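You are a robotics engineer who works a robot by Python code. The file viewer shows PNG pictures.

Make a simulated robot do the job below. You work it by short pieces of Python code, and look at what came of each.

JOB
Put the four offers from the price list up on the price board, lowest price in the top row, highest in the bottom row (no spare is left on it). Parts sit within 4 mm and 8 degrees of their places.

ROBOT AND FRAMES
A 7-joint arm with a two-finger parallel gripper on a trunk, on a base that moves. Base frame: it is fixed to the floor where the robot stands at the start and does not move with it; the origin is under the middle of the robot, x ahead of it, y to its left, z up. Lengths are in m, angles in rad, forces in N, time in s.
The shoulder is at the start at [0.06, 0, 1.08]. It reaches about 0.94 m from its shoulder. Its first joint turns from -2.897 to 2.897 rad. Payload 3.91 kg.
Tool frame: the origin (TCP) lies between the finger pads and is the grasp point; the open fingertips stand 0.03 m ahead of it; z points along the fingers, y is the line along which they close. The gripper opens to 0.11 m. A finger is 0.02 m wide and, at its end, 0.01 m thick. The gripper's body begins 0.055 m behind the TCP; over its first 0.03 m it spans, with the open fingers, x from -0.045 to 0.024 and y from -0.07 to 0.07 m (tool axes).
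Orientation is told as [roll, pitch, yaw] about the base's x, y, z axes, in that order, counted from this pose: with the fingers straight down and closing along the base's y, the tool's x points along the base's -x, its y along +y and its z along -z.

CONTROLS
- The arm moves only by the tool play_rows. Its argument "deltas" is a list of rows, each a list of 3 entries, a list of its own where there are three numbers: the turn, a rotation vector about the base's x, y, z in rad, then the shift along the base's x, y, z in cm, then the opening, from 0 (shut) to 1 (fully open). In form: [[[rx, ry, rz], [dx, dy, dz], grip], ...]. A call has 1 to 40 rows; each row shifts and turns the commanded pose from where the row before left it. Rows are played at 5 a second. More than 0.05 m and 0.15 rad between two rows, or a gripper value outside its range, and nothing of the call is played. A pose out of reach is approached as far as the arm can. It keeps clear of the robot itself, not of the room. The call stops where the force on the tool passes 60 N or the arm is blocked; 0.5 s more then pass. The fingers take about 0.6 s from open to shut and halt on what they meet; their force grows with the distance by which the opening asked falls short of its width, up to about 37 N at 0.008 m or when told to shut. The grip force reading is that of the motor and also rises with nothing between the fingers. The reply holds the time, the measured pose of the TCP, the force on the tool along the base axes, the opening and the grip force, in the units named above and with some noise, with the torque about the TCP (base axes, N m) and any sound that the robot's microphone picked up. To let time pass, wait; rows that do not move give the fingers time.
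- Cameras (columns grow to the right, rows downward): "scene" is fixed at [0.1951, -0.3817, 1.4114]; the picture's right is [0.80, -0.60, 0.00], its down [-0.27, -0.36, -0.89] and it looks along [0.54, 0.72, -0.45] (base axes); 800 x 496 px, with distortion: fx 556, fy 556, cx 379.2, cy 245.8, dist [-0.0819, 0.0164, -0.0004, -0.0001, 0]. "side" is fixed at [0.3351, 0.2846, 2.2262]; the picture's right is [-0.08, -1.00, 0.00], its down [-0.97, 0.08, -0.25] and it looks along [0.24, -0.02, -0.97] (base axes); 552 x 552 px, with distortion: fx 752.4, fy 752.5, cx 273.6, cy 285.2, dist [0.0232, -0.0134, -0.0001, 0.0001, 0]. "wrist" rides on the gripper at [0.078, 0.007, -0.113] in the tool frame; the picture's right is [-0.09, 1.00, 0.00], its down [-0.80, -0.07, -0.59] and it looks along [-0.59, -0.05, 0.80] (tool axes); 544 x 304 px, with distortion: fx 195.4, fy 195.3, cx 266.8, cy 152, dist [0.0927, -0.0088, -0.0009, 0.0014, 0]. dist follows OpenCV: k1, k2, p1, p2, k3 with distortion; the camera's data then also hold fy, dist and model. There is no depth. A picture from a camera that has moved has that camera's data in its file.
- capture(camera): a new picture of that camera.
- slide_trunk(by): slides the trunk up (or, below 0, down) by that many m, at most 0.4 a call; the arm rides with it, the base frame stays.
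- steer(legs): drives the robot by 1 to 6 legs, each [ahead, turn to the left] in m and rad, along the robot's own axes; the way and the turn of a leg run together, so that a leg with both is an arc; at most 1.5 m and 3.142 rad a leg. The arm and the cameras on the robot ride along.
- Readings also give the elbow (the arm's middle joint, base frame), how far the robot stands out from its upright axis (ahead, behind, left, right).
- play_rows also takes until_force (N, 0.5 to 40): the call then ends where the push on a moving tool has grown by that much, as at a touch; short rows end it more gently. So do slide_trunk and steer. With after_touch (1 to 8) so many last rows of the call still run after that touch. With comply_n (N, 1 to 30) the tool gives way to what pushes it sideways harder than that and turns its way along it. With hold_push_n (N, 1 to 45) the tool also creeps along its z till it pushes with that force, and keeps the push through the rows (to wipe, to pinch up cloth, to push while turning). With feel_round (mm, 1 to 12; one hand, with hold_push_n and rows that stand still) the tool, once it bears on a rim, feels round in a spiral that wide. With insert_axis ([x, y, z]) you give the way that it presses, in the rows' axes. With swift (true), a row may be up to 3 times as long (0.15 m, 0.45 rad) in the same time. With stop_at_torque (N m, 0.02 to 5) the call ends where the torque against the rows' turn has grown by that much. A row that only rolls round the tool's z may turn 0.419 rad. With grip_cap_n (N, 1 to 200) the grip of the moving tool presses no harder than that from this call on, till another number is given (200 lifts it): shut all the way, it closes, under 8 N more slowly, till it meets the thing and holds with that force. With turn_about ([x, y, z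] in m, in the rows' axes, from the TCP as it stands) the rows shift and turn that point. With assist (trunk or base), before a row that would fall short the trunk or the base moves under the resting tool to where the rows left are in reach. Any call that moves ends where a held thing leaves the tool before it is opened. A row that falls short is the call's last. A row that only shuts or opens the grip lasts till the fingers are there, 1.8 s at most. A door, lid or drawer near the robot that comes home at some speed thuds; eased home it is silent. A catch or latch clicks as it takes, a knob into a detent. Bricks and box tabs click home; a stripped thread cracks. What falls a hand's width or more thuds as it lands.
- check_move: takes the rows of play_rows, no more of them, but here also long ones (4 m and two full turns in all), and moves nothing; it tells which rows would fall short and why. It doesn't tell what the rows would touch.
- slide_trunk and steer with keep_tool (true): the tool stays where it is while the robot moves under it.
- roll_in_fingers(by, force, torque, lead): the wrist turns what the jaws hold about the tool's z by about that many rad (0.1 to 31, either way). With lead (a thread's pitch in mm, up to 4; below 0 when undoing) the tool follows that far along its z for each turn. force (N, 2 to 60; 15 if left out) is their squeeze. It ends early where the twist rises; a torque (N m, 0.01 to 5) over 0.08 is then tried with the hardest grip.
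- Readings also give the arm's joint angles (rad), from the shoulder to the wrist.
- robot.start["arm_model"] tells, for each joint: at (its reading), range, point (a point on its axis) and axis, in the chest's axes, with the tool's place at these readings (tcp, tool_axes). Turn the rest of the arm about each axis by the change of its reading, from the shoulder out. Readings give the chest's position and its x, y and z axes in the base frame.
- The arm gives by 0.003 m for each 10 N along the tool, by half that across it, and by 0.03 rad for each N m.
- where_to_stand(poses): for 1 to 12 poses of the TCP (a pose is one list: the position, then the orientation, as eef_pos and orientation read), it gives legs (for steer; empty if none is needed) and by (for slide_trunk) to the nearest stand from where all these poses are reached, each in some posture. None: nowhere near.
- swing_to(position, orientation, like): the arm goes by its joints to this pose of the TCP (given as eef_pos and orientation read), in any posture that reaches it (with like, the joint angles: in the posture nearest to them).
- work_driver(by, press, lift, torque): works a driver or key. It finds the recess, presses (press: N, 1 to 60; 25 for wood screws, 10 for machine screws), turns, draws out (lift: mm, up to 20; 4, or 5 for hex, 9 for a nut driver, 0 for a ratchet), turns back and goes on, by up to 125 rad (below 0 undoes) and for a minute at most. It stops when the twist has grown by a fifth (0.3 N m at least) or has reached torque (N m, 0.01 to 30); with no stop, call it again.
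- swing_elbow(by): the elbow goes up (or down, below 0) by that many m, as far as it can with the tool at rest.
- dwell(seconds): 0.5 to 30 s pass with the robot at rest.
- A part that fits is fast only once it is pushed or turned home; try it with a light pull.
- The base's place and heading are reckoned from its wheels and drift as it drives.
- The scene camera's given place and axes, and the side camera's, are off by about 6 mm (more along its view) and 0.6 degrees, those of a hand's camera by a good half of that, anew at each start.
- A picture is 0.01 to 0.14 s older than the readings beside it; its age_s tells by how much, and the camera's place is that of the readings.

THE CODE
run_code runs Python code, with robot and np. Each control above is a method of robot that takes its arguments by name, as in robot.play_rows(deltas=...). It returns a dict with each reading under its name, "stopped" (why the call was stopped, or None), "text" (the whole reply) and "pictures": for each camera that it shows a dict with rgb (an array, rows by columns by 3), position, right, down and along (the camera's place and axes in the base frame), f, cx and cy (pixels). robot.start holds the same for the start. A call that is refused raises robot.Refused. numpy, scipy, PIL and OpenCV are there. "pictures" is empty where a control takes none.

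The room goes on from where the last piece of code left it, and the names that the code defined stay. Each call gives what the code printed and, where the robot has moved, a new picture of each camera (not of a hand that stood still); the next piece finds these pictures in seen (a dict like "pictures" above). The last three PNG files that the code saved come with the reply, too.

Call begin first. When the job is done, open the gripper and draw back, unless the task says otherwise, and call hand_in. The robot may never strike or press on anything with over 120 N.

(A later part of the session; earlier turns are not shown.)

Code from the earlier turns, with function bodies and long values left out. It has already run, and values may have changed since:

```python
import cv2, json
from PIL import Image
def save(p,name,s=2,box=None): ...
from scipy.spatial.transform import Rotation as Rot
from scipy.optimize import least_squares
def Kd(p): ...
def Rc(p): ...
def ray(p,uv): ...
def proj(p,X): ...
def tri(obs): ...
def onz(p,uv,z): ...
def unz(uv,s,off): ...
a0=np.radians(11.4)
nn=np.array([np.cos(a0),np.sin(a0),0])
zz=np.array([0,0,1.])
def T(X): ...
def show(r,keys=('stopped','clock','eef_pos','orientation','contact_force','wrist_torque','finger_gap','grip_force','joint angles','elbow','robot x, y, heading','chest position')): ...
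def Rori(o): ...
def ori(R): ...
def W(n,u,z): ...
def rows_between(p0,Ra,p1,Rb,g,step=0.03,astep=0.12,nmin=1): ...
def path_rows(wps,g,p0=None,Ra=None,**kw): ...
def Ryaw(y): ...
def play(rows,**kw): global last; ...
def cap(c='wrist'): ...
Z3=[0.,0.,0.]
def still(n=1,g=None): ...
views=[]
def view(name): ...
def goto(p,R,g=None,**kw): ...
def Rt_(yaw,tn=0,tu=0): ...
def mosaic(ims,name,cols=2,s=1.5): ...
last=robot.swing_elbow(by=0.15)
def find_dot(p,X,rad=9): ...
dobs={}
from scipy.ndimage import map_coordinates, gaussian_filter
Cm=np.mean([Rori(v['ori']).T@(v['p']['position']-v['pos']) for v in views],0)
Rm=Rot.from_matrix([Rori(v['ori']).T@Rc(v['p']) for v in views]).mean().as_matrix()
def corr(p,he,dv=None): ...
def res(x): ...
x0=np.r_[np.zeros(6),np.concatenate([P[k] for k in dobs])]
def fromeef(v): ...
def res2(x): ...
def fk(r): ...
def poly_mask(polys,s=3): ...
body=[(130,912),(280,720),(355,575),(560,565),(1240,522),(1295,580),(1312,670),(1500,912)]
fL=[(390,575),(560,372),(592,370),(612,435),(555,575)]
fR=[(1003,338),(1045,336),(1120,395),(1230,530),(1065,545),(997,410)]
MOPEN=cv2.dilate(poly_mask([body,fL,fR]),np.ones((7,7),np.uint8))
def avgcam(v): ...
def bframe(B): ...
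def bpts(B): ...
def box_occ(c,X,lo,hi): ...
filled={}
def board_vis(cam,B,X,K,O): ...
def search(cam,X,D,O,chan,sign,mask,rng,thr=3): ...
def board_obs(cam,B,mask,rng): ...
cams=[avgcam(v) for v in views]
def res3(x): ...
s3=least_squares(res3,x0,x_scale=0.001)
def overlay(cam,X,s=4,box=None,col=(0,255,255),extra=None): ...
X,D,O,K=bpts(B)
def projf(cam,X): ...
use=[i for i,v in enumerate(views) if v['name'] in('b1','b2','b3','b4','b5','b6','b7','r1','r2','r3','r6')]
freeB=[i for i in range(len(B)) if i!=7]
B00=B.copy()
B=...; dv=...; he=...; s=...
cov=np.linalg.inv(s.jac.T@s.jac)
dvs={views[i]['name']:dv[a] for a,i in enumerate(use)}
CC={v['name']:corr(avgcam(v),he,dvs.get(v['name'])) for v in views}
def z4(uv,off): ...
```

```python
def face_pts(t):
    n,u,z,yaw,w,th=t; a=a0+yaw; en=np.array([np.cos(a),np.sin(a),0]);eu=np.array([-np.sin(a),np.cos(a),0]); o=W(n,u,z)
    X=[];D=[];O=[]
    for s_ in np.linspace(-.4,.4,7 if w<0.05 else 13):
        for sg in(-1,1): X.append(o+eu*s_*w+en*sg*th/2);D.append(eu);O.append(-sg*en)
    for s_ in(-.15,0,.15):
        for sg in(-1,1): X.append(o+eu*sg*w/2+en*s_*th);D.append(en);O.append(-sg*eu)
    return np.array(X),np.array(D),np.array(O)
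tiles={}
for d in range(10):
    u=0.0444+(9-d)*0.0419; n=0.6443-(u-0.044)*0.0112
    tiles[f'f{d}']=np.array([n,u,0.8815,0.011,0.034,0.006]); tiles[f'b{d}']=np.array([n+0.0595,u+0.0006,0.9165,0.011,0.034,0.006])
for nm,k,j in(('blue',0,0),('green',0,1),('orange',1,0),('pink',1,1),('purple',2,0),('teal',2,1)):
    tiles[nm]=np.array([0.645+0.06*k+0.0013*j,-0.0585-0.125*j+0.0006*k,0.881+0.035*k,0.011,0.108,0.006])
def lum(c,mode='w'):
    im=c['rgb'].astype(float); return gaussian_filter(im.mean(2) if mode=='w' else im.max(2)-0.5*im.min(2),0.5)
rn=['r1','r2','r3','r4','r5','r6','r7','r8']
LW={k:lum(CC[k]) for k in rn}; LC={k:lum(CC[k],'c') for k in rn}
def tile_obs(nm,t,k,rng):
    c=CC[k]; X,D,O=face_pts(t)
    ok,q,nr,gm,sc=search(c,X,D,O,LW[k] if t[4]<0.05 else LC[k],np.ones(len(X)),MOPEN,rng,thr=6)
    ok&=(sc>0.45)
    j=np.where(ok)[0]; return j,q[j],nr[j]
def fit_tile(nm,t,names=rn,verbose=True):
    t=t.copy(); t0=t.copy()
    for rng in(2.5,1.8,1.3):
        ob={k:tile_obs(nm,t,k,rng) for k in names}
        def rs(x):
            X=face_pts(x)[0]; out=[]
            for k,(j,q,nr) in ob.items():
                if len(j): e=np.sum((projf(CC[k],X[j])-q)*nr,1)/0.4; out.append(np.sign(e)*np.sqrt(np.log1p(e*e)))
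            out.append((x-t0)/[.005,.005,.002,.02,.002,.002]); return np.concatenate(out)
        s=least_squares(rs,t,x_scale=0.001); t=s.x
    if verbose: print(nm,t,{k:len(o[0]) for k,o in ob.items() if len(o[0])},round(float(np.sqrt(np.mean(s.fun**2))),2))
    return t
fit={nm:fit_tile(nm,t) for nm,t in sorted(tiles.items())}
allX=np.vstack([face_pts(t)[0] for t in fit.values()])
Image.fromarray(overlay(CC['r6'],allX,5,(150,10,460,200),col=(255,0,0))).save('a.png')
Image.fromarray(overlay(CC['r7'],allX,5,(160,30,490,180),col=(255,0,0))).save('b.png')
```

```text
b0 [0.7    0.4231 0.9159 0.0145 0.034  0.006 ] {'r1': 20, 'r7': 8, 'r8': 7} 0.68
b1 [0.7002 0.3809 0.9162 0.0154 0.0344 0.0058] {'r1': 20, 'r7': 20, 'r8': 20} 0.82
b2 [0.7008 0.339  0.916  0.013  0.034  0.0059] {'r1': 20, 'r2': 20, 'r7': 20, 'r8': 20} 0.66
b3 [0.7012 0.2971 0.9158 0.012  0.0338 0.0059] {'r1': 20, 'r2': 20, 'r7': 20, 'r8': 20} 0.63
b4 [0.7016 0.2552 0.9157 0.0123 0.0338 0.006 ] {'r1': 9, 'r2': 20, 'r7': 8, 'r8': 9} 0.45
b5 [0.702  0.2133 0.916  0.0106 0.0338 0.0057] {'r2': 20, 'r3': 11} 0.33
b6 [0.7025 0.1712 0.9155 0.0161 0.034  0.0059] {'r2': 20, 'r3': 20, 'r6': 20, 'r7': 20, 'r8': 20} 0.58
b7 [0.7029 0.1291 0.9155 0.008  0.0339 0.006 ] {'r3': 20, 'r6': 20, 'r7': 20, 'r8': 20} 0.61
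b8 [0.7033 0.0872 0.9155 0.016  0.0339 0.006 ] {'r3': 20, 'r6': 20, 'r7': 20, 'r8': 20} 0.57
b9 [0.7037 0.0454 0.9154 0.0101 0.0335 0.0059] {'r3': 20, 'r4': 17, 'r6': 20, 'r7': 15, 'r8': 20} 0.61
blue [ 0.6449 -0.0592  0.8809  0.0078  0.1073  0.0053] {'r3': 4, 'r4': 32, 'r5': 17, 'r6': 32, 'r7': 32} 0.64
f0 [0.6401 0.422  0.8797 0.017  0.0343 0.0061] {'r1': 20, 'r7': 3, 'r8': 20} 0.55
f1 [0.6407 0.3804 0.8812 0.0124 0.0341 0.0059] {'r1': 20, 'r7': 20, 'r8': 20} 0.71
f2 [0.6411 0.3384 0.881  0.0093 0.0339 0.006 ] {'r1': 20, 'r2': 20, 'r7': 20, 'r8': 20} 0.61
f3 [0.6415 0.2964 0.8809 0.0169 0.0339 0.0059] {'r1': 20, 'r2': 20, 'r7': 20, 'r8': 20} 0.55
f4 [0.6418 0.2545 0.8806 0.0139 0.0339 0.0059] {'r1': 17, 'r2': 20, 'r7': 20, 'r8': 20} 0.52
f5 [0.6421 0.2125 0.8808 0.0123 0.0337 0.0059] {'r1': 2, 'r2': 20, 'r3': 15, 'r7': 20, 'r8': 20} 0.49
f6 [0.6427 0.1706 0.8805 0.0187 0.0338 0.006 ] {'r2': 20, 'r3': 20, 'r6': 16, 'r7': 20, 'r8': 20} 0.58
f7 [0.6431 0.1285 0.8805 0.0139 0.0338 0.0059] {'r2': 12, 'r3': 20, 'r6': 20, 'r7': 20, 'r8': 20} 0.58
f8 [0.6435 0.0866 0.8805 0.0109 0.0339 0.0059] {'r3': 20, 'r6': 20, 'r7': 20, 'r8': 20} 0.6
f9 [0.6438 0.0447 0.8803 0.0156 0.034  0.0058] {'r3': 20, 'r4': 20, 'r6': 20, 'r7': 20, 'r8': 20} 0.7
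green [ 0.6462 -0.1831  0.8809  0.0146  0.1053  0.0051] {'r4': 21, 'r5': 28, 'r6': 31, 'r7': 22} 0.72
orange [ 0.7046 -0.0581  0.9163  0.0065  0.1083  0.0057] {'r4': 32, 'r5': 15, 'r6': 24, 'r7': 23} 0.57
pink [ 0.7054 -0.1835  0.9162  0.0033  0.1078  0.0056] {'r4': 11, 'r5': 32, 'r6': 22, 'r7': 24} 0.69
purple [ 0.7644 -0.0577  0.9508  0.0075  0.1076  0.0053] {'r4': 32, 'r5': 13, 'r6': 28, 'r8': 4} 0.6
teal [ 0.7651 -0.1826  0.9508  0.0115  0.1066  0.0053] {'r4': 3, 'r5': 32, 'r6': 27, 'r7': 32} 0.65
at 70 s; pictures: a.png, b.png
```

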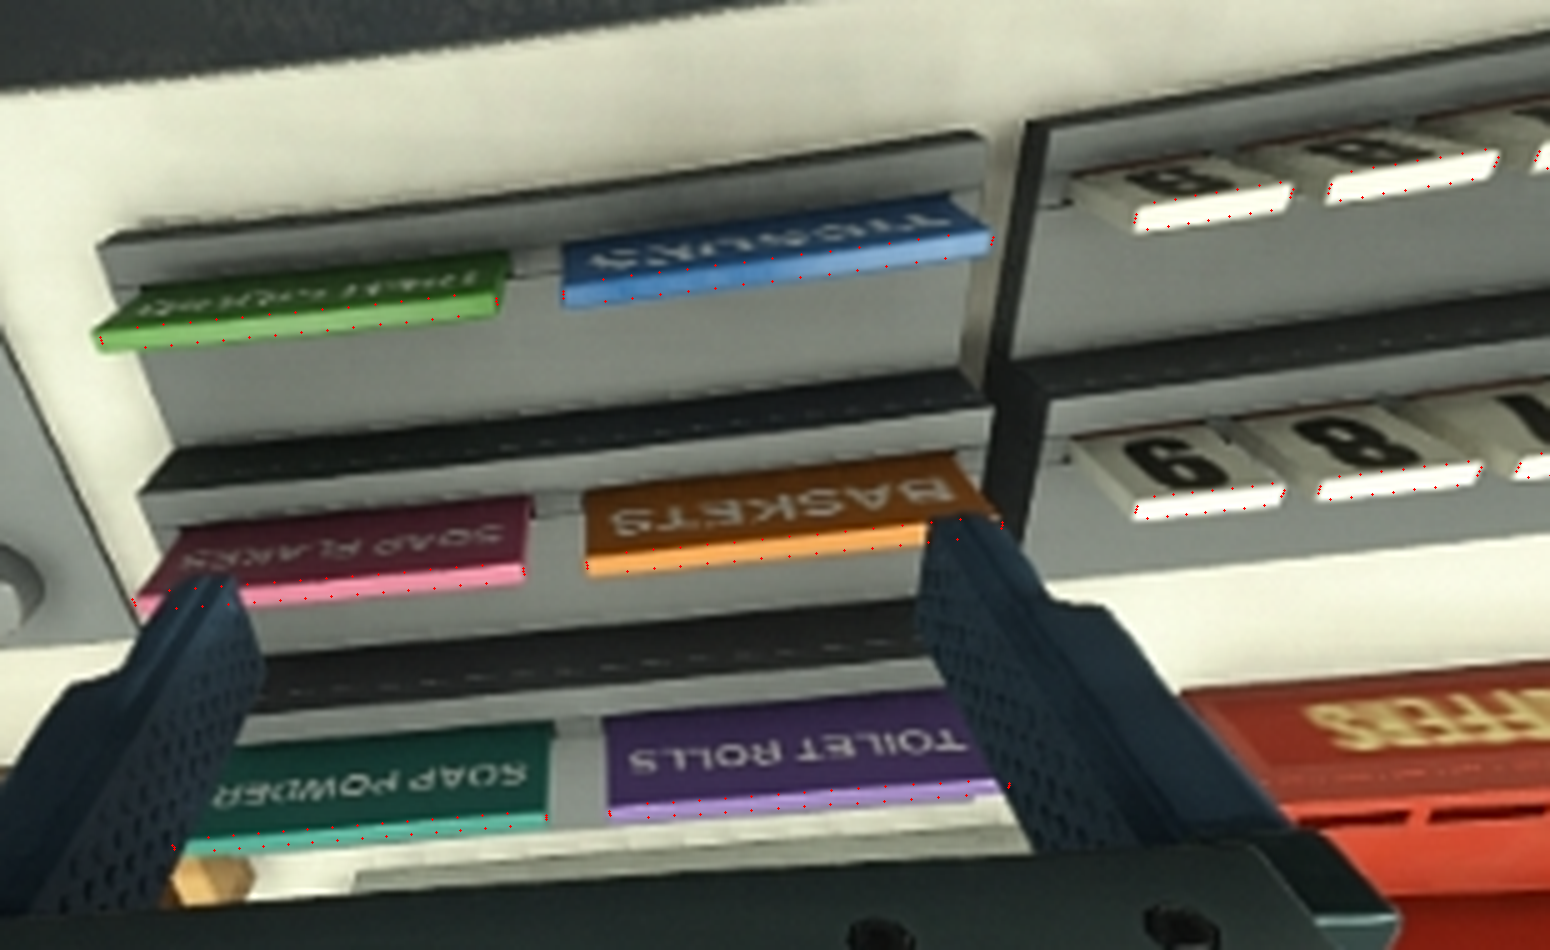

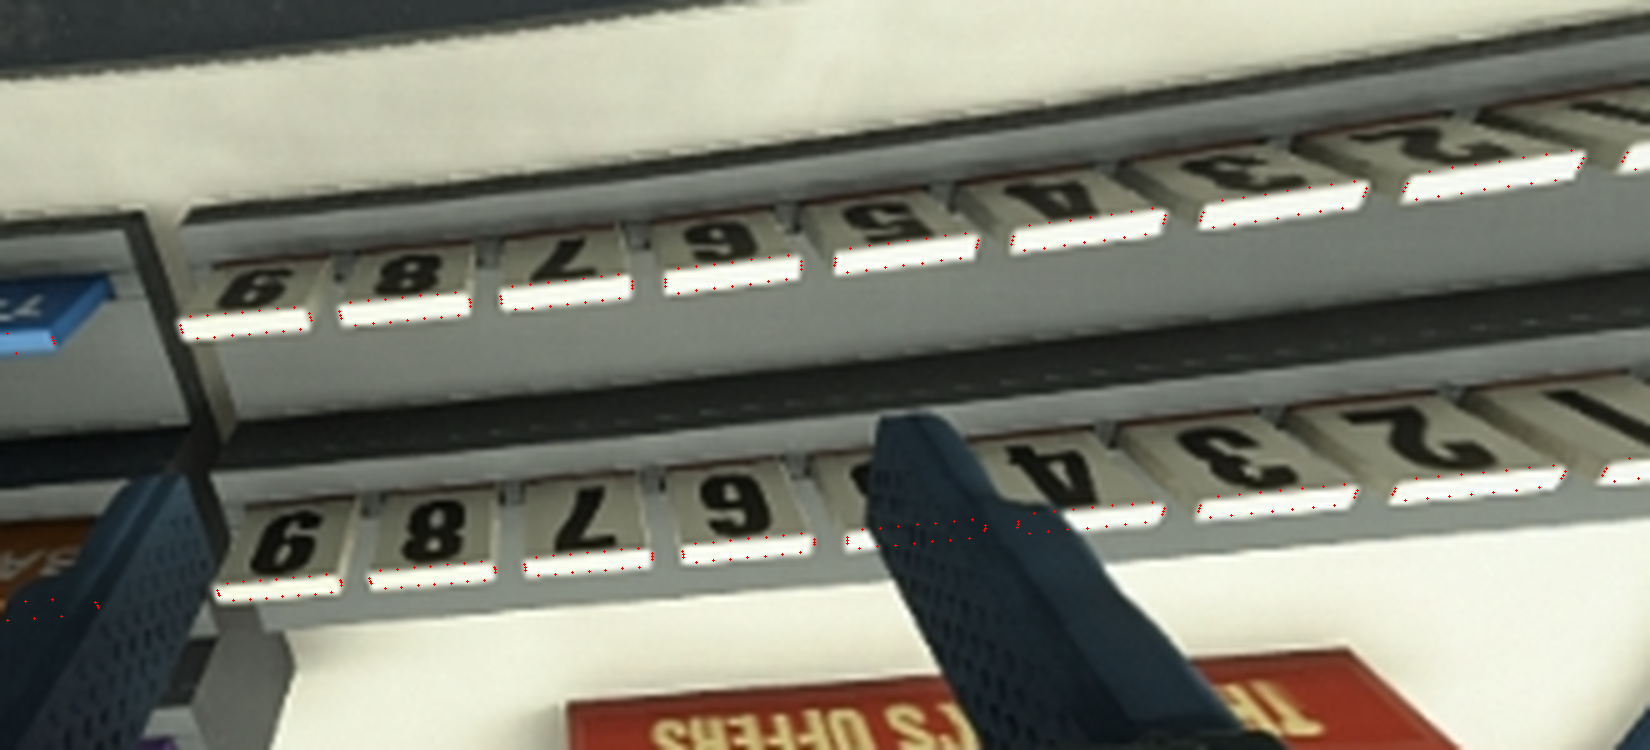

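```python
aT=a0+0.0102; nT=np.array([np.cos(aT),np.sin(aT),0]); uT=np.array([-np.sin(aT),np.cos(aT),0]); AT=np.array([nT,uT,zz])
RW=Ryaw(aT-np.pi/2)
# smooth the rack model
ds=np.arange(10)
for rw in 'fb':
    F=np.array([fit[f'{rw}{d}'] for d in ds]); pn=np.polyfit(ds,F[:,0],1); pu=np.polyfit(ds,F[:,1],1); print(pn*1000,pu*1000,np.median(F[:,2]))
    for d in ds: tiles[f'{rw}{d}']=np.array([np.polyval(pn,d),np.polyval(pu,d),np.median(F[:,2]),0.0102,0.034,0.006])
for nm,k,j in(('blue',0,0),('green',0,1),('orange',1,0),('pink',1,1),('purple',2,0),('teal',2,1)):
    tiles[nm]=np.array([0.6447+0.0599*k+0.0011*j,-0.0589-0.125*j+0.0006*k,0.8808+0.035*k,0.0102,0.108,0.006])
Ct=Cm+he[:3]; Rct=Rot.from_rotvec(he[3:]).as_matrix()@Rm
toolcam=dict(views[0]['p']); toolcam.update(position=Ct,right=Rct[:,0],down=Rct[:,1],along=Rct[:,2])
def corners(lo,hi): return np.array([[x,y,z] for x in(lo[0],hi[0]) for y in(lo[1],hi[1]) for z in(lo[2],hi[2])])
def hull_mask(m,cam,X):
    h=cv2.convexHull(np.round(projf(cam,X)).astype(np.int32)); cv2.fillConvexPoly(m,h,1)
def hand_mask(gap,held=None,dil=7):
    m=poly_mask([body])
    for sg in(-1,1):
        hull_mask(m,toolcam,corners([-.01,sg*gap/2,-0.002],[.01,sg*(gap/2+.010),.030]))
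        hull_mask(m,toolcam,corners([-.011,sg*gap/2,-0.06],[.011,sg*(gap/2+.018),.002]))
    if held is not None: hull_mask(m,toolcam,corners(*held))
    return cv2.dilate(m,np.ones((dil,dil),np.uint8))
def toolpose(c):
    R=Rc(c)@Rct.T; return np.array(c['position'])-R@Ct,R
def camof(pos,R,p):
    q=dict(p);R2=R@Rct; q.update(position=pos+R@Ct,right=R2[:,0],down=R2[:,1],along=R2[:,2]); return q
def look(r=None):
    r=r or last; p=cap()
    R1=Rori(r['orientation']);p1=np.array(r['eef_pos']); R2=Rc(p)@Rm.T;p2=np.array(p['position'])-R2@Cm; p3,R3=fk(r)
    return dict(p=p,pos=(2*p1+p2)/3,R=Rot.from_matrix([R1,R2]).mean().as_matrix(),p1=p1,p2=p2,p3=p3,R1=R1,R2=R2,R3=R3,gap=r['finger_gap'])
grip=0.2
t=tiles['b0']; top=W(*t[:3])
goto(top+[0,0,0.10],RW); goto(top+[0,0,0.045],RW,step=0.015); still(2); show(last)
L=look(); c=camof(L['pos'],L['R'],L['p']); print(AT@(L['pos']-top)*1000)
im=overlay(c,np.vstack([face_pts(t)[0] for t in tiles.values()]),7,(170,0,370,190),col=(255,0,0))
g=L['gap']
Xf=np.vstack([corners([-.01,sg*g/2,0.0],[.01,sg*(g/2+.010),.030]) for sg in(-1,1)])
for uv in projf(toolcam,Xf):
    cc=(uv+.5-[170,0])*7-.5; cv2.circle(im,(int(cc[0]),int(cc[1])),3,(0,255,0),-1)
Image.fromarray(im).save('a.png')
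# height of the red base line
for d,uv in((8,(655,315)),(6,(893,289))):
    o,vv=ray(CC['r7'],z4(uv,(80,0))); t=tiles[f'f{d}']; s_=(t[0]-0.003-o@nn)/(vv@nn); print('front base z',(o+s_*vv)[2])
o,vv=ray(CC['r7'],z4((680,508),(80,0))); t=tiles['b8']; s_=(t[0]-0.003-o@nn)/(vv@nn); print('back base z',(o+s_*vv)[2])
o,vv=ray(CC['r6'],z4((800,417),(100,0))); t=tiles['orange']; s_=(t[0]-0.003-o@nn)/(vv@nn); print('orange base z',(o+s_*vv)[2])
```

```text
[  0.4044 640.2135] [-41.9493 422.2433] 0.8805552740239662
[  0.4179 699.9355] [-41.9625 422.9772] 0.915758593397485
{'stopped': None, 'clock': 73.3, 'eef_pos': [0.6035, 0.5522, 0.9612], 'orientation': [-0.002, 0.007, -1.353], 'contact_force': [0.8, -0.2, -0.3], 'wrist_torque': [0.0, 0.01, -0.02], 'finger_gap': 0.0217, 'grip_force': 0.0, 'joint angles': [-0.337, 0.59, 0.328, 2.053, -0.342, 0.55, 2.468], 'elbow': [0.5, 0.3633, 1.4462], 'robot x, y, heading': [0.2395, 0.2148, 0.203], 'chest position': [0.2417, 0.215, 1.1491]}
[ 0.3494 -1.225  45.1209]
front base z 0.8362975396228198
front base z 0.836769447265358
back base z 0.8724184083657325
orange base z 0.8737160373361904
at 73 s; pictures: scene, wrist, side, a.png
```

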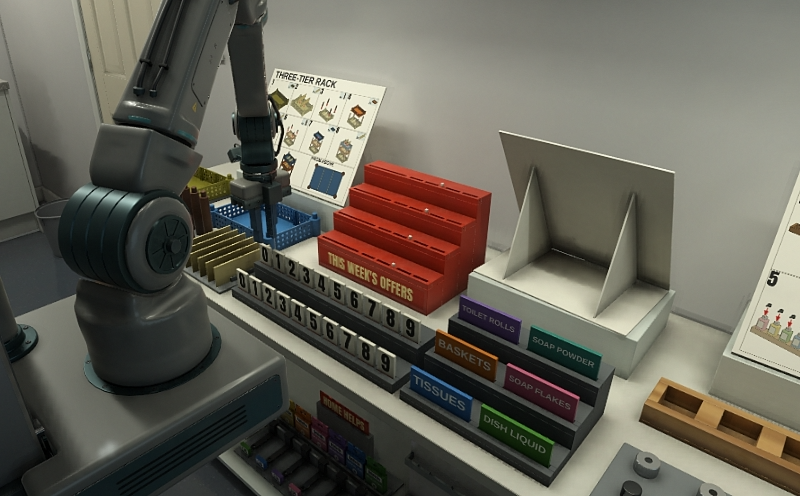

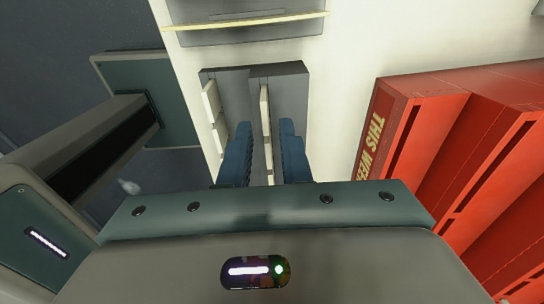

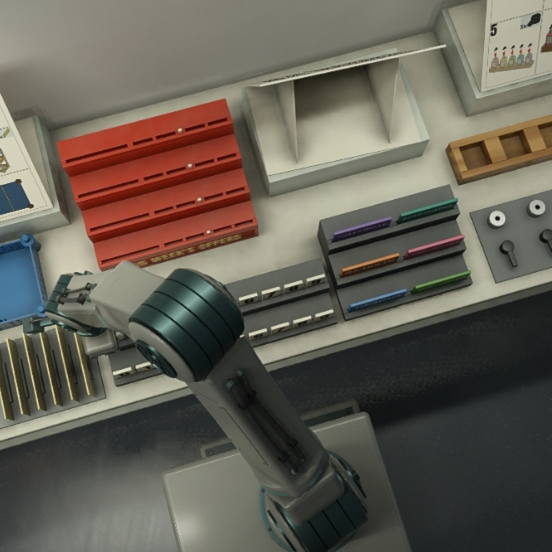

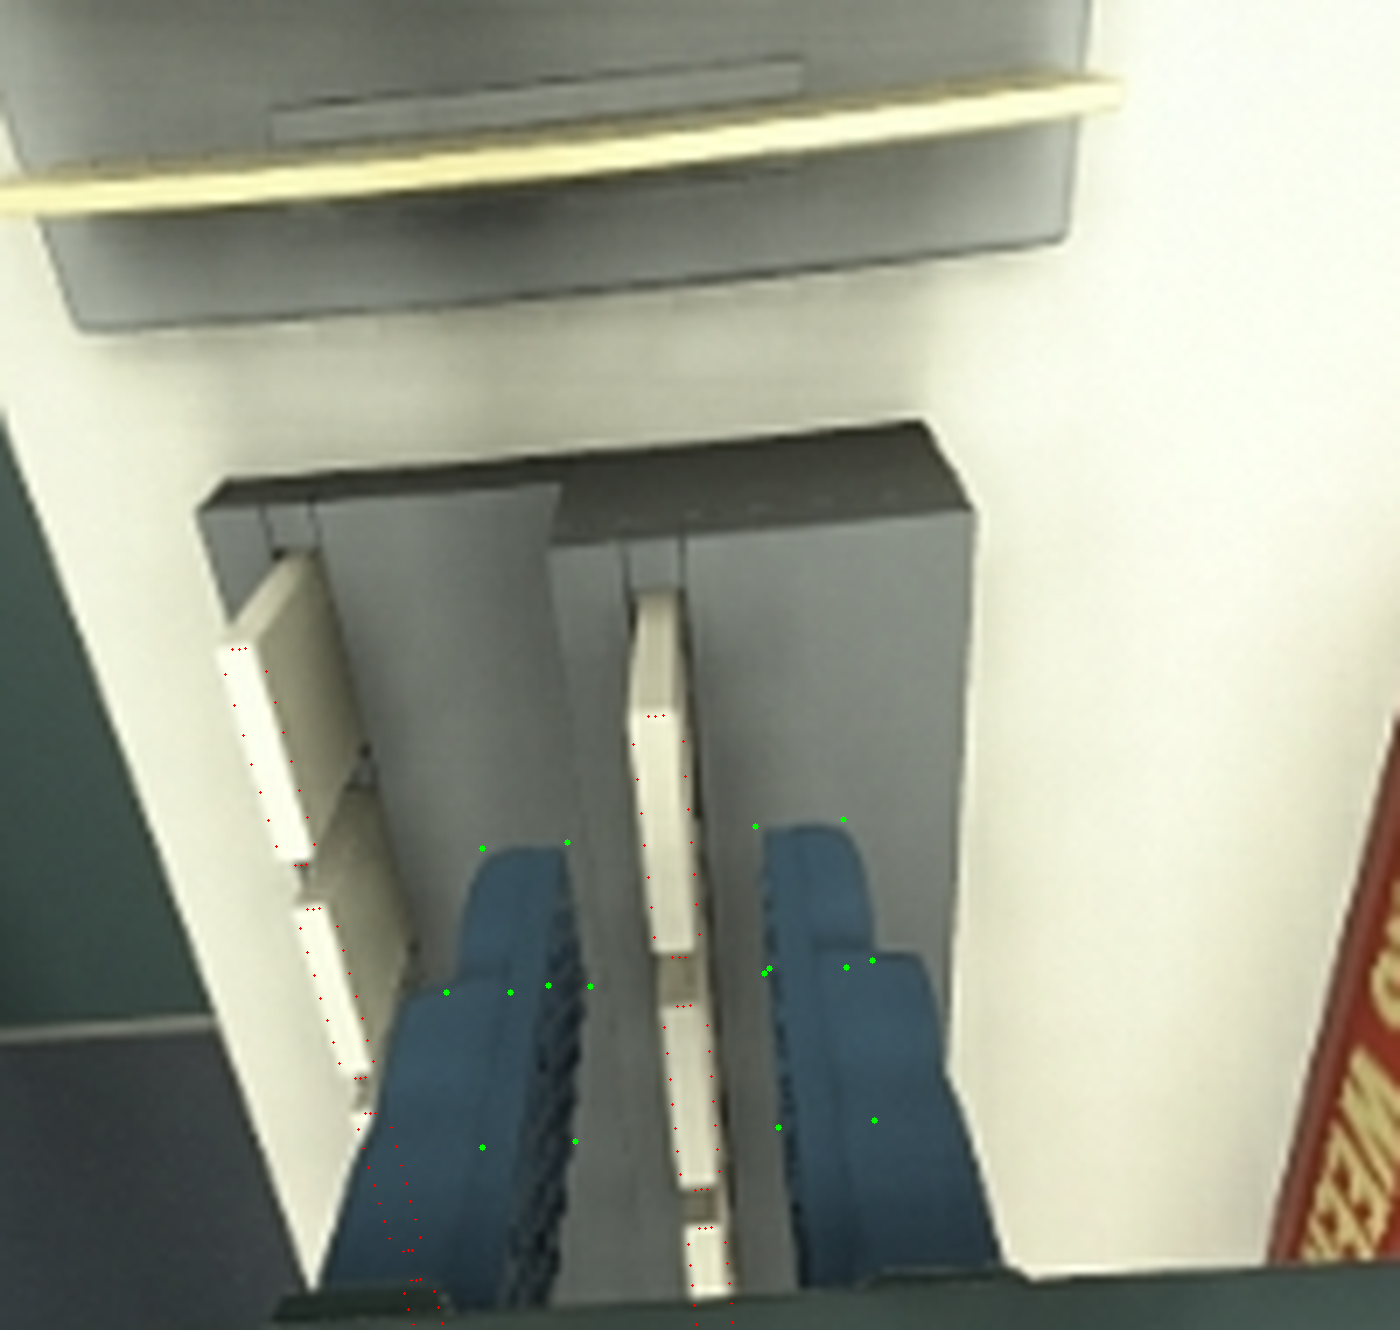

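```python
present=set(tiles)
def rack_obs(c,mask,rng,near):
    Xs=[];Q=[];N=[]
    lw=lum(c);lc=lum(c,'c')
    for nm in present:
        t=tiles[nm]
        if np.hypot(t[0]-near[0],t[1]-near[1])>0.2: continue
        X,D,O=face_pts(t)
        ok,q,nr,gm,sc=search(c,X,D,O,lw if t[4]<0.05 else lc,np.ones(len(X)),mask,rng,thr=8)
        ok&=sc>0.45; Xs.append(X[ok]);Q.append(q[ok]);N.append(nr[ok])
    if not Xs: return np.zeros((0,3)),np.zeros((0,2)),np.zeros((0,2))
    return np.vstack(Xs),np.vstack(Q),np.vstack(N)
BX=bpts(B)[0]
def localize(L,mode,held=None,sp=0.0006,sr=0.0013):
    mask=hand_mask(L['gap'],held); x=np.zeros(6)
    def mk(x): return camof(L['pos']+x[:3],Rot.from_rotvec(x[3:]).as_matrix()@L['R'],L['p'])
    for rng in(2.5,1.6,1.2):
        c=mk(x)
        if mode=='board': j,q,nr=board_obs(c,B,mask,rng); X=BX[j]
        else: X,q,nr=rack_obs(c,mask,rng,T(L['pos']))
        def rs(x):
            e=np.sum((projf(mk(x),X)-q)*nr,1)/0.4
            return np.r_[0.6*np.sign(e)*np.sqrt(np.log1p(e*e)),x[:3]/sp,x[3:]/sr]
        s=least_squares(rs,x,x_scale=0.001); x=s.x
    c=mk(x); e=np.sum((projf(c,X)-q)*nr,1)
    L.update(vpos=L['pos']+x[:3],vR=Rot.from_rotvec(x[3:]).as_matrix()@L['R'],cam=c,X=X,q=q,n=len(X),rms=float(np.median(np.abs(e))) if len(e) else 9,dx=x)
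    return L
def err(L,p,R): return AT@(L['vpos']-p)*1000, AT@Rot.from_matrix(L['vR']@R.T).as_rotvec()*1000
def step(d,rv=Z3,g=None,n=1,hold=1,**kw):
    g=grip if g is None else g
    rows=[[list(map(float,np.array(rv)/n)),list(map(float,np.array(d)/n*100)),float(g)]]*n+[[Z3,Z3,float(g)]]*hold
    return play(rows,**kw)
tgt=top+[0,0,0.045]
for i in range(5):
    L=localize(look(),'rack'); e,er=err(L,tgt,RW)
    print(np.round(e,2),np.round(er,1),'| reads',np.round(AT@(L['p1']-tgt)*1000,1),np.round(AT@(L['p2']-tgt)*1000,1),np.round(AT@(L['p3']-tgt)*1000,1),L['n'],round(L['rms'],2))
    if i<4: step(tgt-L['vpos'],Rot.from_matrix(RW@L['vR'].T).as_rotvec())
```

```text
[ 0.69 -1.94  0.02] [5.3 1.2 7.6] | reads [ 0.8 -1.   0.4] [-0.5 -1.7 -0.5] [ 1.  -3.4 -0.4] 73 0.11
[-0.68 -0.02  0.26] [ 5.2  0.4 -1.5] | reads [-0.6 -0.5  1.2] [-0.9  0.2  0.6] [-0.6 -0.8 -0.5] 71 0.2
[0.65 0.51 0.11] [-2.2 -4.4 -0.6] | reads [1.2 0.4 0.2] [0.9 1.  0.5] [ 1.  -0.5 -0.3] 74 0.1
[ 0.46 -0.25 -0.34] [-6.6  2.4 -0.8] | reads [ 1.  -0.1 -0.1] [-0.2 -0.4  0.1] [ 0.8 -0.2 -0.5] 71 0.1
[-0.62 -2.23  0.08] [ 4.5  0.7 -2.1] | reads [-1.3 -2.9  0.4] [-0.9 -3.1  0.9] [-0.4 -2.2  1.1] 74 0.11
at 75 s; pictures: scene, wrist, side
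```

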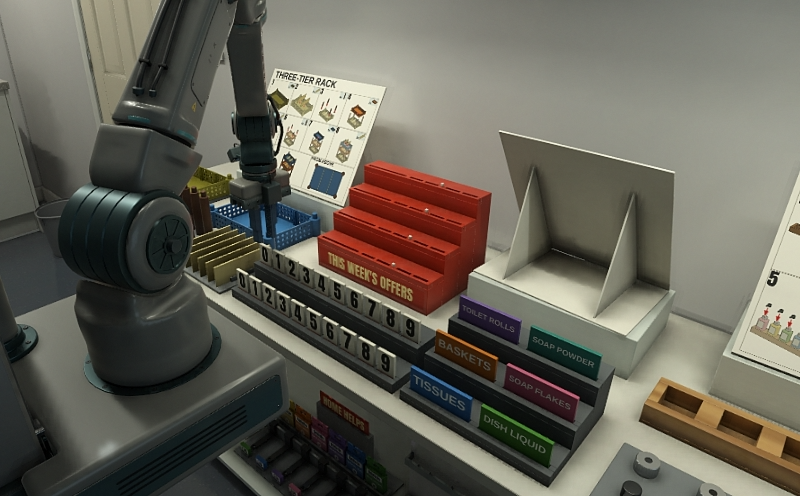

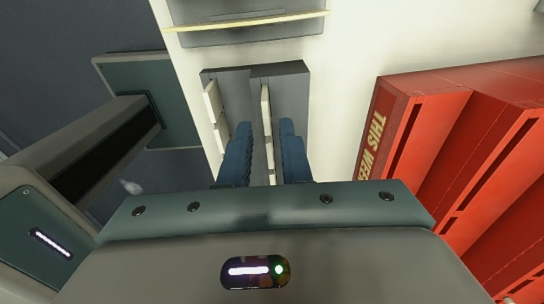

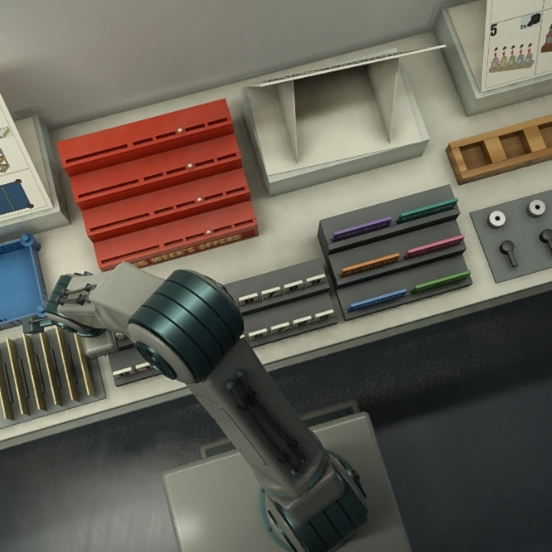

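```python
def rep(tag,tgt,mode='rack',held=None):
    L=localize(look(),mode,held); e,er=err(L,tgt,RW)
    print(tag,np.round(e,2),np.round(er,1),'| reads',np.round(AT@(L['p1']-tgt)*1000,1),np.round(AT@(L['p2']-tgt)*1000,1),L['n'],round(L['rms'],2),last['clock'],last['joint angles']); return L
still(3); L=rep('still',tgt)
for i in range(4):
    step(tgt-L['vpos']); L=rep('shift',tgt)
for d in([0,0,0.01],[0,0,-0.01],[0,0,-0.005],[0,0,0.005]):
    step(d,n=2); tgt=tgt+d; L=rep('z%+.3f'%d[2],tgt)
for d in(uT*0.0005,uT*0.0005,-uT*0.0005,-uT*0.0005,nT*0.0005,nT*0.0005,-nT*0.0005,-nT*0.0005):
    step(d); L=rep(str(np.round(AT@d*1000,1)),tgt)
```

```text
still [-0.46 -1.14  0.61] [ 5.4  0.9 -1.7] | reads [-0.  -0.5  0.7] [-0.4 -0.9  0.7] 74 0.11 76.0 [-0.344, 0.588, 0.325, 2.054, -0.337, 0.55, 2.477]
shift [ 0.47  0.03 -0.46] [ 3.5  0.9 -1.2] | reads [ 0.6  0.6 -0.1] [-0.1 -0.3 -0.6] 69 0.19 76.6 [-0.346, 0.592, 0.323, 2.049, -0.339, 0.55, 2.478]
shift [-0.3   0.88  1.42] [ 5.1  0.3 -1.6] | reads [-0.7  0.6  2.5] [-1.9  1.6  0.6] 72 0.19 77.0 [-0.347, 0.588, 0.325, 2.049, -0.335, 0.553, 2.478]
shift [-0.27 -1.08 -1.15] [ 4.3  0.7 -1.6] | reads [-0.1 -2.4 -0.4] [-1.1 -0.2 -0.8] 72 0.11 77.5 [-0.346, 0.592, 0.323, 2.053, -0.337, 0.548, 2.477]
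shift [1.14 0.57 0.48] [ 5.4  1.  -1. ] | reads [0.7 0.4 0.2] [2.8 1.9 0.2] 69 0.11 78.3 [-0.347, 0.592, 0.323, 2.046, -0.335, 0.553, 2.475]
z+0.010 [ 0.41  1.78 -0.22] [ 4.   0.4 -1.6] | reads [ 0.4  1.7 -0.7] [0.1 1.8 0.8] 74 0.19 79.0 [-0.342, 0.571, 0.333, 2.044, -0.323, 0.574, 2.468]
z-0.010 [1.51 1.72 0.31] [ 4.6  1.6 -1. ] | reads [1.8 2.  0.5] [-0.2  2.3  0.3] 67 0.14 79.7 [-0.333, 0.597, 0.342, 2.044, -0.356, 0.557, 2.496]
z-0.005 [ 0.71  1.3  -0.28] [ 3.8  0.4 -1. ] | reads [ 1.2  0.9 -0.7] [1.6 1.4 0.7] 63 0.18 80.4 [-0.34, 0.607, 0.335, 2.046, -0.361, 0.543, 2.501]
z+0.005 [ 1.3   1.02 -0.69] [ 5.2  1.3 -0.9] | reads [ 1.6  1.4 -0.6] [ 1.2  0.6 -0.7] 68 0.12 81.2 [-0.335, 0.597, 0.339, 2.046, -0.356, 0.553, 2.494]
[-0.   0.5  0. ] [ 0.62  1.8  -1.  ] [ 4.4  0.1 -1.3] | reads [ 0.6  1.4 -0.7] [ 0.5  1.5 -0.4] 68 0.19 81.7 [-0.337, 0.599, 0.339, 2.046, -0.356, 0.553, 2.496]
[-0.   0.5  0. ] [0.87 2.33 0.4 ] [ 5.   0.5 -1.2] | reads [1.9 2.7 0.5] [-0.5  3.4  0.5] 70 0.2 82.2 [-0.337, 0.597, 0.339, 2.044, -0.354, 0.555, 2.494]
[ 0.  -0.5  0. ] [0.87 2.36 0.44] [ 4.9  0.5 -1.2] | reads [1.9 2.8 0.5] [-0.4  3.5  0.6] 69 0.2 82.7 [-0.337, 0.597, 0.34, 2.044, -0.354, 0.555, 2.494]
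[ 0.  -0.5  0. ] [0.86 2.33 0.39] [ 4.9  0.5 -1.2] | reads [1.9 2.7 0.5] [-0.4  3.5  0.5] 69 0.21 83.2 [-0.337, 0.597, 0.34, 2.044, -0.354, 0.555, 2.494]
[0.5 0.  0. ] [0.87 2.34 0.41] [ 4.9  0.5 -1.2] | reads [1.9 2.8 0.5] [-0.4  3.5  0.5] 69 0.2 83.7 [-0.337, 0.597, 0.34, 2.044, -0.354, 0.555, 2.494]
[0.5 0.  0. ] [1.55 1.54 0.04] [ 4.2  1.1 -1.5] | reads [2.6 1.4 0. ] [ 1.4  2.1 -0.1] 67 0.17 84.2 [-0.335, 0.597, 0.339, 2.044, -0.354, 0.555, 2.492]
[-0.5 -0.   0. ] [1.64 1.46 0.03] [ 4.2  1.1 -1.5] | reads [2.7 1.4 0. ] [ 1.5  2.1 -0.1] 65 0.18 84.7 [-0.335, 0.597, 0.339, 2.044, -0.354, 0.555, 2.492]
[-0.5 -0.   0. ] [0.2  2.05 1.39] [ 3.5  0.8 -1.2] | reads [-0.   2.4  2. ] [-0.4  2.4  1.7] 69 0.19 85.3 [-0.337, 0.593, 0.34, 2.047, -0.353, 0.555, 2.494]
at 85 s; pictures: scene, wrist, side
```

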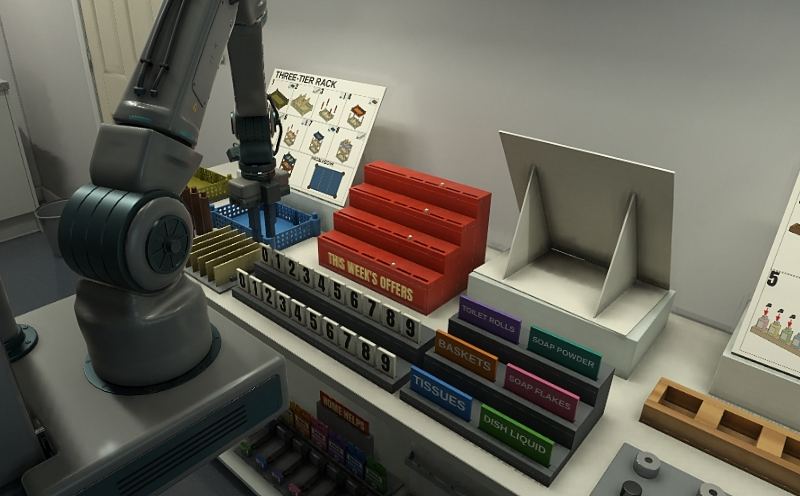

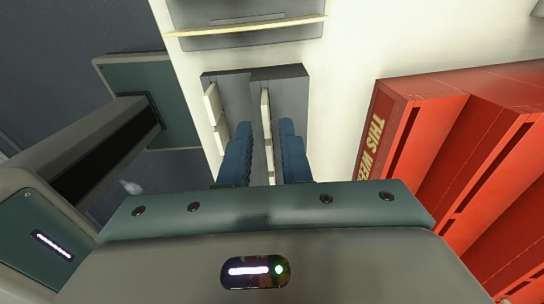

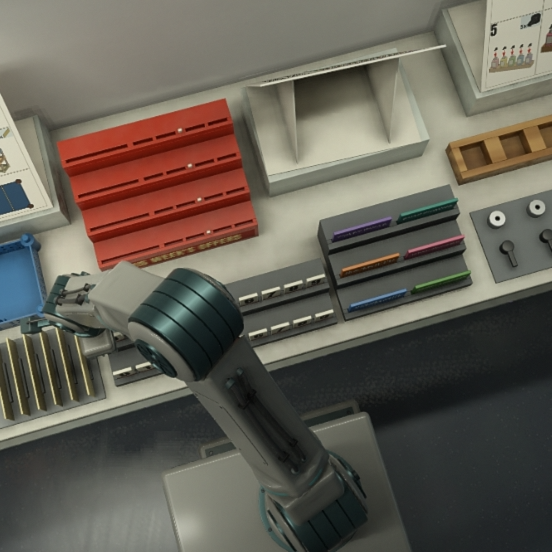

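```python
def servo(tgt,mode,held=None,tol=(0.5,0.8,1.5),tries=5,off=None,gain=0.7,verbose=True):
    for i in range(tries+1):
        L=localize(look(),mode,held)
        pt=L['vpos']+(L['vR']@off if off is not None else 0)
        e=AT@(pt-tgt)*1000; er=AT@Rot.from_matrix(L['vR']@RW.T).as_rotvec()*1000
        L['e']=e;L['er']=er
        if verbose: print('  servo',i,np.round(e,2),np.round(er,1),L['n'],round(L['rms'],2))
        if np.all(np.abs(e)<tol) or i==tries: return L
        ee=e.copy()
        if abs(ee[2])<tol[2]: ee[2]*=0.3
        step(-(AT.T@ee)/1000*(gain if np.abs(e).max()<2 else 0.9))
def force(sec=0.6):
    global last
    last=robot.dwell(seconds=sec); return AT@np.array(last['contact_force'])
GZ=0.005
nm='b0'; t=tiles[nm]; top=W(*t[:3]); tgt=top+[0,0,GZ]
L=localize(look(),'rack'); d=tgt-L['vpos']
r=step(d,n=8,until_force=6); print(r['stopped'])
L=servo(tgt,'rack'); Lpre=L
print('f0',force())
grip=0.0; r=play([[Z3,Z3,0.0]]*2,grip_cap_n=30); still(2); print(last['finger_gap'],last['grip_force'],force(),last['wrist_torque'])
Lg=localize(look(),'rack'); print(err(Lg,tgt,RW),Lg['n'],Lg['rms'])
r=step([0,0,0.02],n=5,until_force=10); print(r['stopped'],r['contact_force'])
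if not r['stopped']:
    r=step([0,0,0.05],n=3); present.discard(nm)
show(last); Lh=look()
mosaic([overlay(x['p'],None,6,(210,40,330,190)) for x in(Lpre,Lg,Lh)],'a.png',3,0.8)
save(cap('scene'),'b.png',8,(210,150,330,290))
```

```text
None
  servo 0 [ 0.59 -0.13 -0.94] [ 4.2  1.2 -1. ] 47 0.3
  servo 1 [-0.04 -1.22 -1.46] [ 4.2  1.3 -1.1] 43 0.19
  servo 2 [-0.  -1.1 -1.4] [ 4.2  1.3 -1. ] 48 0.27
  servo 3 [-0.61  0.36  0.39] [ 4.6  0.5 -1.6] 46 0.29
  servo 4 [ 0.99  0.36 -0.05] [ 4.3  0.7 -1.3] 47 0.22
  servo 5 [-0.68 -0.1  -0.46] [ 4.1  0.8 -1.3] 47 0.33
f0 [-0.0355  0.3142 -0.2   ]
0.0053 35.1 [0.4803 0.8181 0.4   ] [0.0, 0.0, -0.01]
(array([-0.2869,  0.2669, -0.7774]), array([ 3.8056,  0.9499, -0.2586])) 34 0.19986554843196055
None [0.3, -0.2, 0.2]
{'stopped': None, 'clock': 95.4, 'eef_pos': [0.603, 0.5548, 0.9888], 'orientation': [0.0, 0.004, -1.363], 'contact_force': [0.0, -0.3, -0.3], 'wrist_torque': [-0.01, 0.0, 0.01], 'finger_gap': 0.0053, 'grip_force': 35.0, 'joint angles': [-0.305, 0.532, 0.375, 2.046, -0.319, 0.618, 2.464], 'elbow': [0.4871, 0.3501, 1.4587], 'robot x, y, heading': [0.2395, 0.2148, 0.203], 'chest position': [0.2425, 0.2153, 1.1487]}
at 95 s; pictures: scene, wrist, side, a.png, b.png
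```

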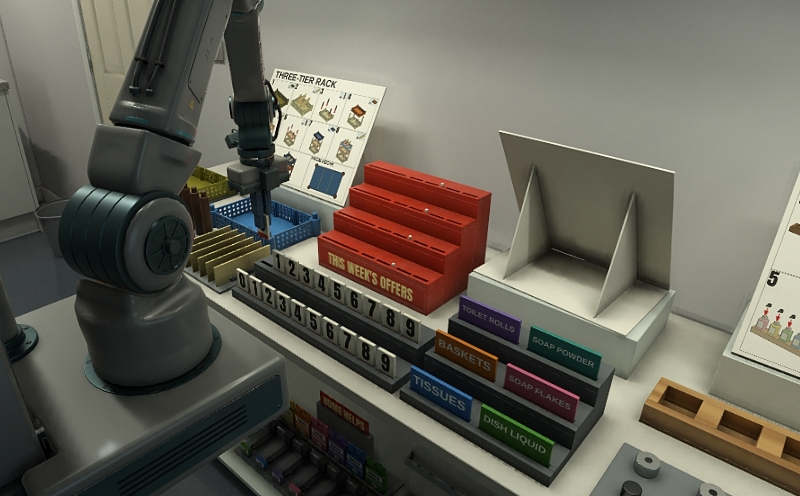

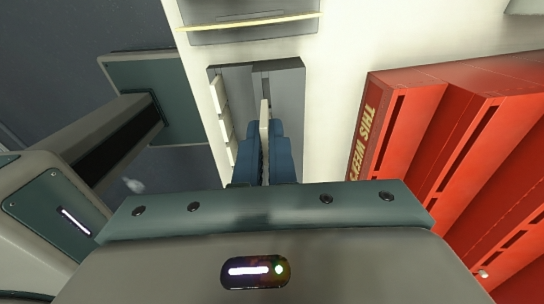

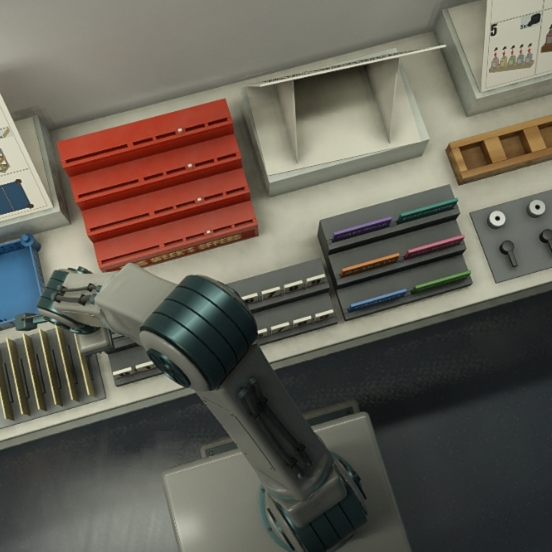

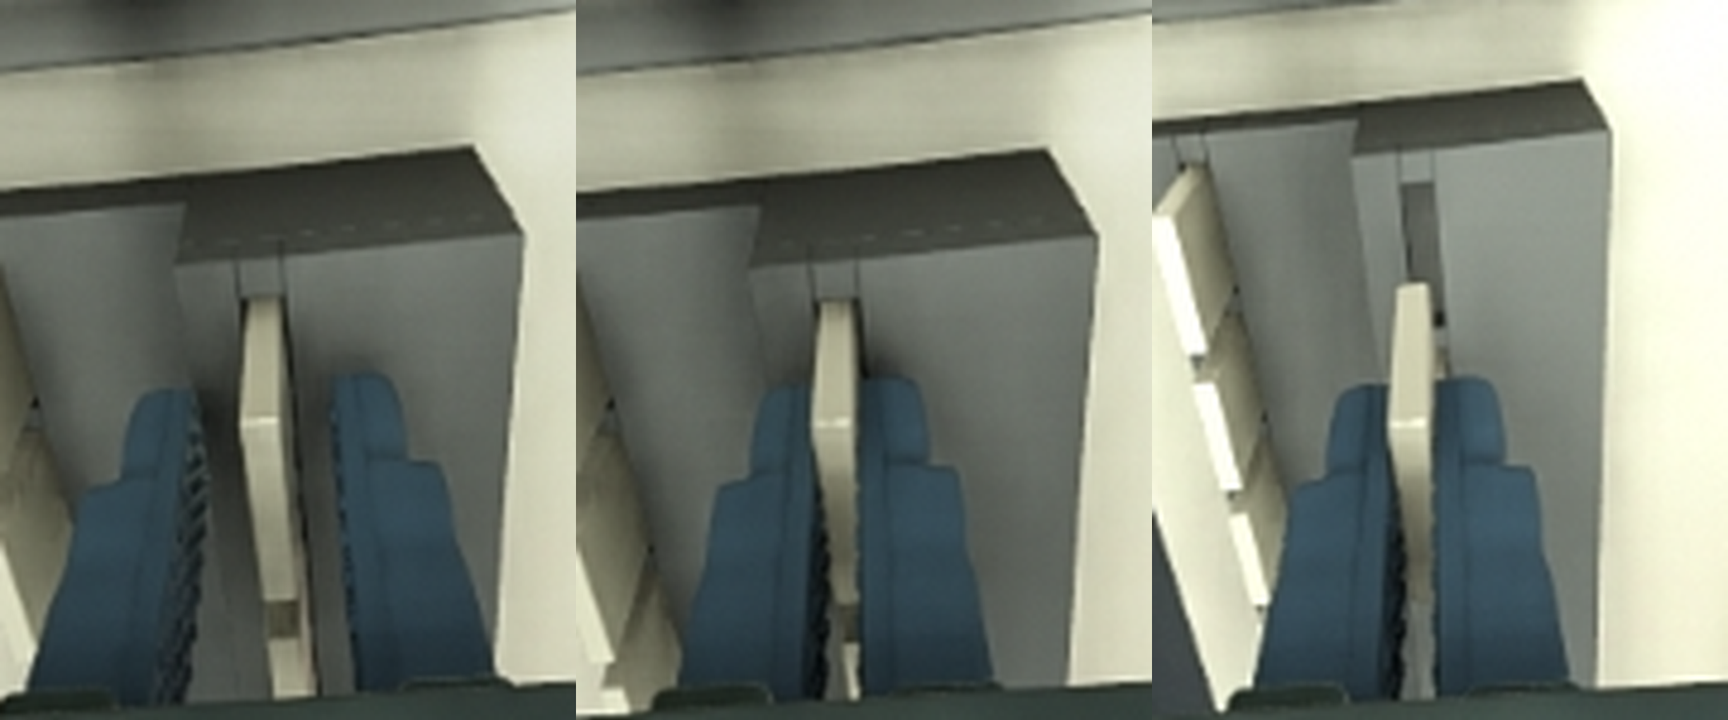

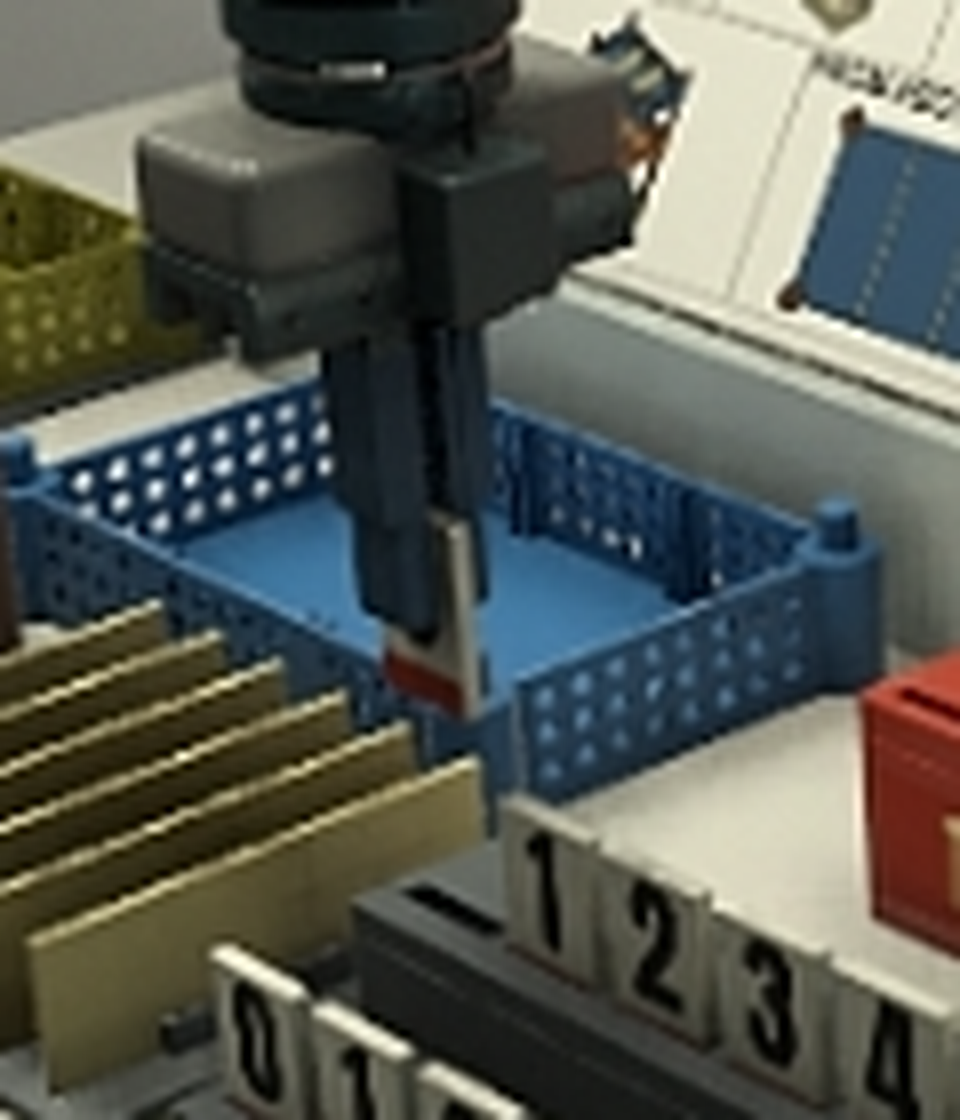

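```python
def inhand(L,t):
    top=W(*t[:3]); R=L['vR']
    return R.T@(top-L['vpos']), R.T@np.array([uT,nT,-zz]).T   # top centre, axes (x,y,z) in tool frame
hc,hA=inhand(Lg,tiles['b0']); print(hc,hA)
def held_pts(hc,hA,w,H):
    ex,ey,ez=hA.T; X=[];D=[];O=[];K=[]
    for s_ in np.linspace(0.62,0.95,8):
        for sg in(-1,1): X.append(hc+ex*w/2+ez*H*s_+ey*sg*0.003);D.append(ez);O.append(-sg*ey);K.append(0)
    for s_ in(-.001,0,.001): X.append(hc+ex*w/2+ez*H+ey*s_);D.append(ey);O.append(-ez);K.append(1)
    for s_ in np.linspace(0.05,0.3,4):
        for sg in(-1,1): X.append(hc+ex*w/2+ez*H*s_+ey*sg*0.003);D.append(ez);O.append(-sg*ey);K.append(2)
    return np.array(X),np.array(D),np.array(O),np.array(K)
def fit_held(p,hc,hA,w,H,chan=None,free='H'):
    c=dict(toolcam); c['rgb']=p['rgb']; ch=gaussian_filter(p['rgb'].astype(float)@[0.3,0.5,0.2],0.5) if chan is None else chan
    x=np.zeros(2)
    def mk(x): return held_pts(hc+np.array([x[1] if free=='x' else 0,x[0],0]),hA,w,H+(x[1] if free=='H' else 0))
    for rng in(2.5,1.5):
        X,D,O,K=mk(x); ok,q,nr,gm,sc=search(c,X,D,O,ch,np.ones(len(X)),None,rng,thr=6)
        def rs(x):
            e=np.sum((projf(c,mk(x)[0])-q)*nr,1)[ok]/0.4; return np.r_[np.sign(e)*np.sqrt(np.log1p(e*e)),x/0.01]
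        x=least_squares(rs,x,x_scale=0.001).x
    return x,[int(ok[K==k].sum()) for k in range(3)],np.sum((projf(c,mk(x)[0])-q)*nr,1)
x,n_,e=fit_held(Lh['p'],hc,hA,0.034,0.053); print(x,n_,np.round(e,2))
def slot(k,j):
    o,A=bframe(B); return o+np.array([-k*B[4],(B[10+2*j]+B[11+2*j])/2,-k*B[5]])@A
print(AT@slot(3,4),AT@slot(0,0))
H=0.053+x[1]; hc[1]+=x[0]; off=hc+hA[:,2]*H; print(H,off)
held=([-0.018,-0.004,0.0],[0.018,0.004,off[2]+0.001])
S=slot(3,4)
def tcp_for(S,h): return S+[0,0,h]-RW@off
goto(W(0.75,0.35,1.03),RW); pt=tcp_for(S,0.04); goto(np.r_[pt[:2],1.03],RW); goto(tcp_for(S,0.012),RW,step=0.02); still(1)
L=servo(S+[0,0,0.012],'board',held,off=off,tries=0)
x,n_,e=fit_held(L['p'],hc,hA,0.034,H); print(x,n_)
im=overlay(L['cam'],L['X'],8,(200,0,370,140),extra=L['q']); Image.fromarray(im).save('a.png')
save(cap('scene'),'b.png',7,(330,160,490,320))
```

```text
[-0.0003  0.0003  0.0042] [[ 1.      0.0003 -0.0038]
 [-0.0003  1.      0.001 ]
 [ 0.0038 -0.0009  1.    ]]
[ 0.     -0.0016] [16, 3, 8] [ 0.08  0.22 -0.02  0.22 -0.02  0.12 -0.12  0.02 -0.02 -0.08 -0.02 -0.28  0.08 -0.38  0.08 -0.58  0.03  0.03 -0.07  0.28  0.12  0.28  0.32 -0.02
  0.42  0.08  0.12]
[0.8486 0.1331 0.8892] [0.9984 0.3497 1.0156]
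0.05144132749531228 [-0.0005  0.0004  0.0557]
  servo 0 [0.26 0.03 2.27] [ 3.8  0.6 -0.7] 83 0.2
[-0.0002 -0.    ] [16, 3, 8]
at 100 s; pictures: scene, wrist, side, a.png, b.png
```

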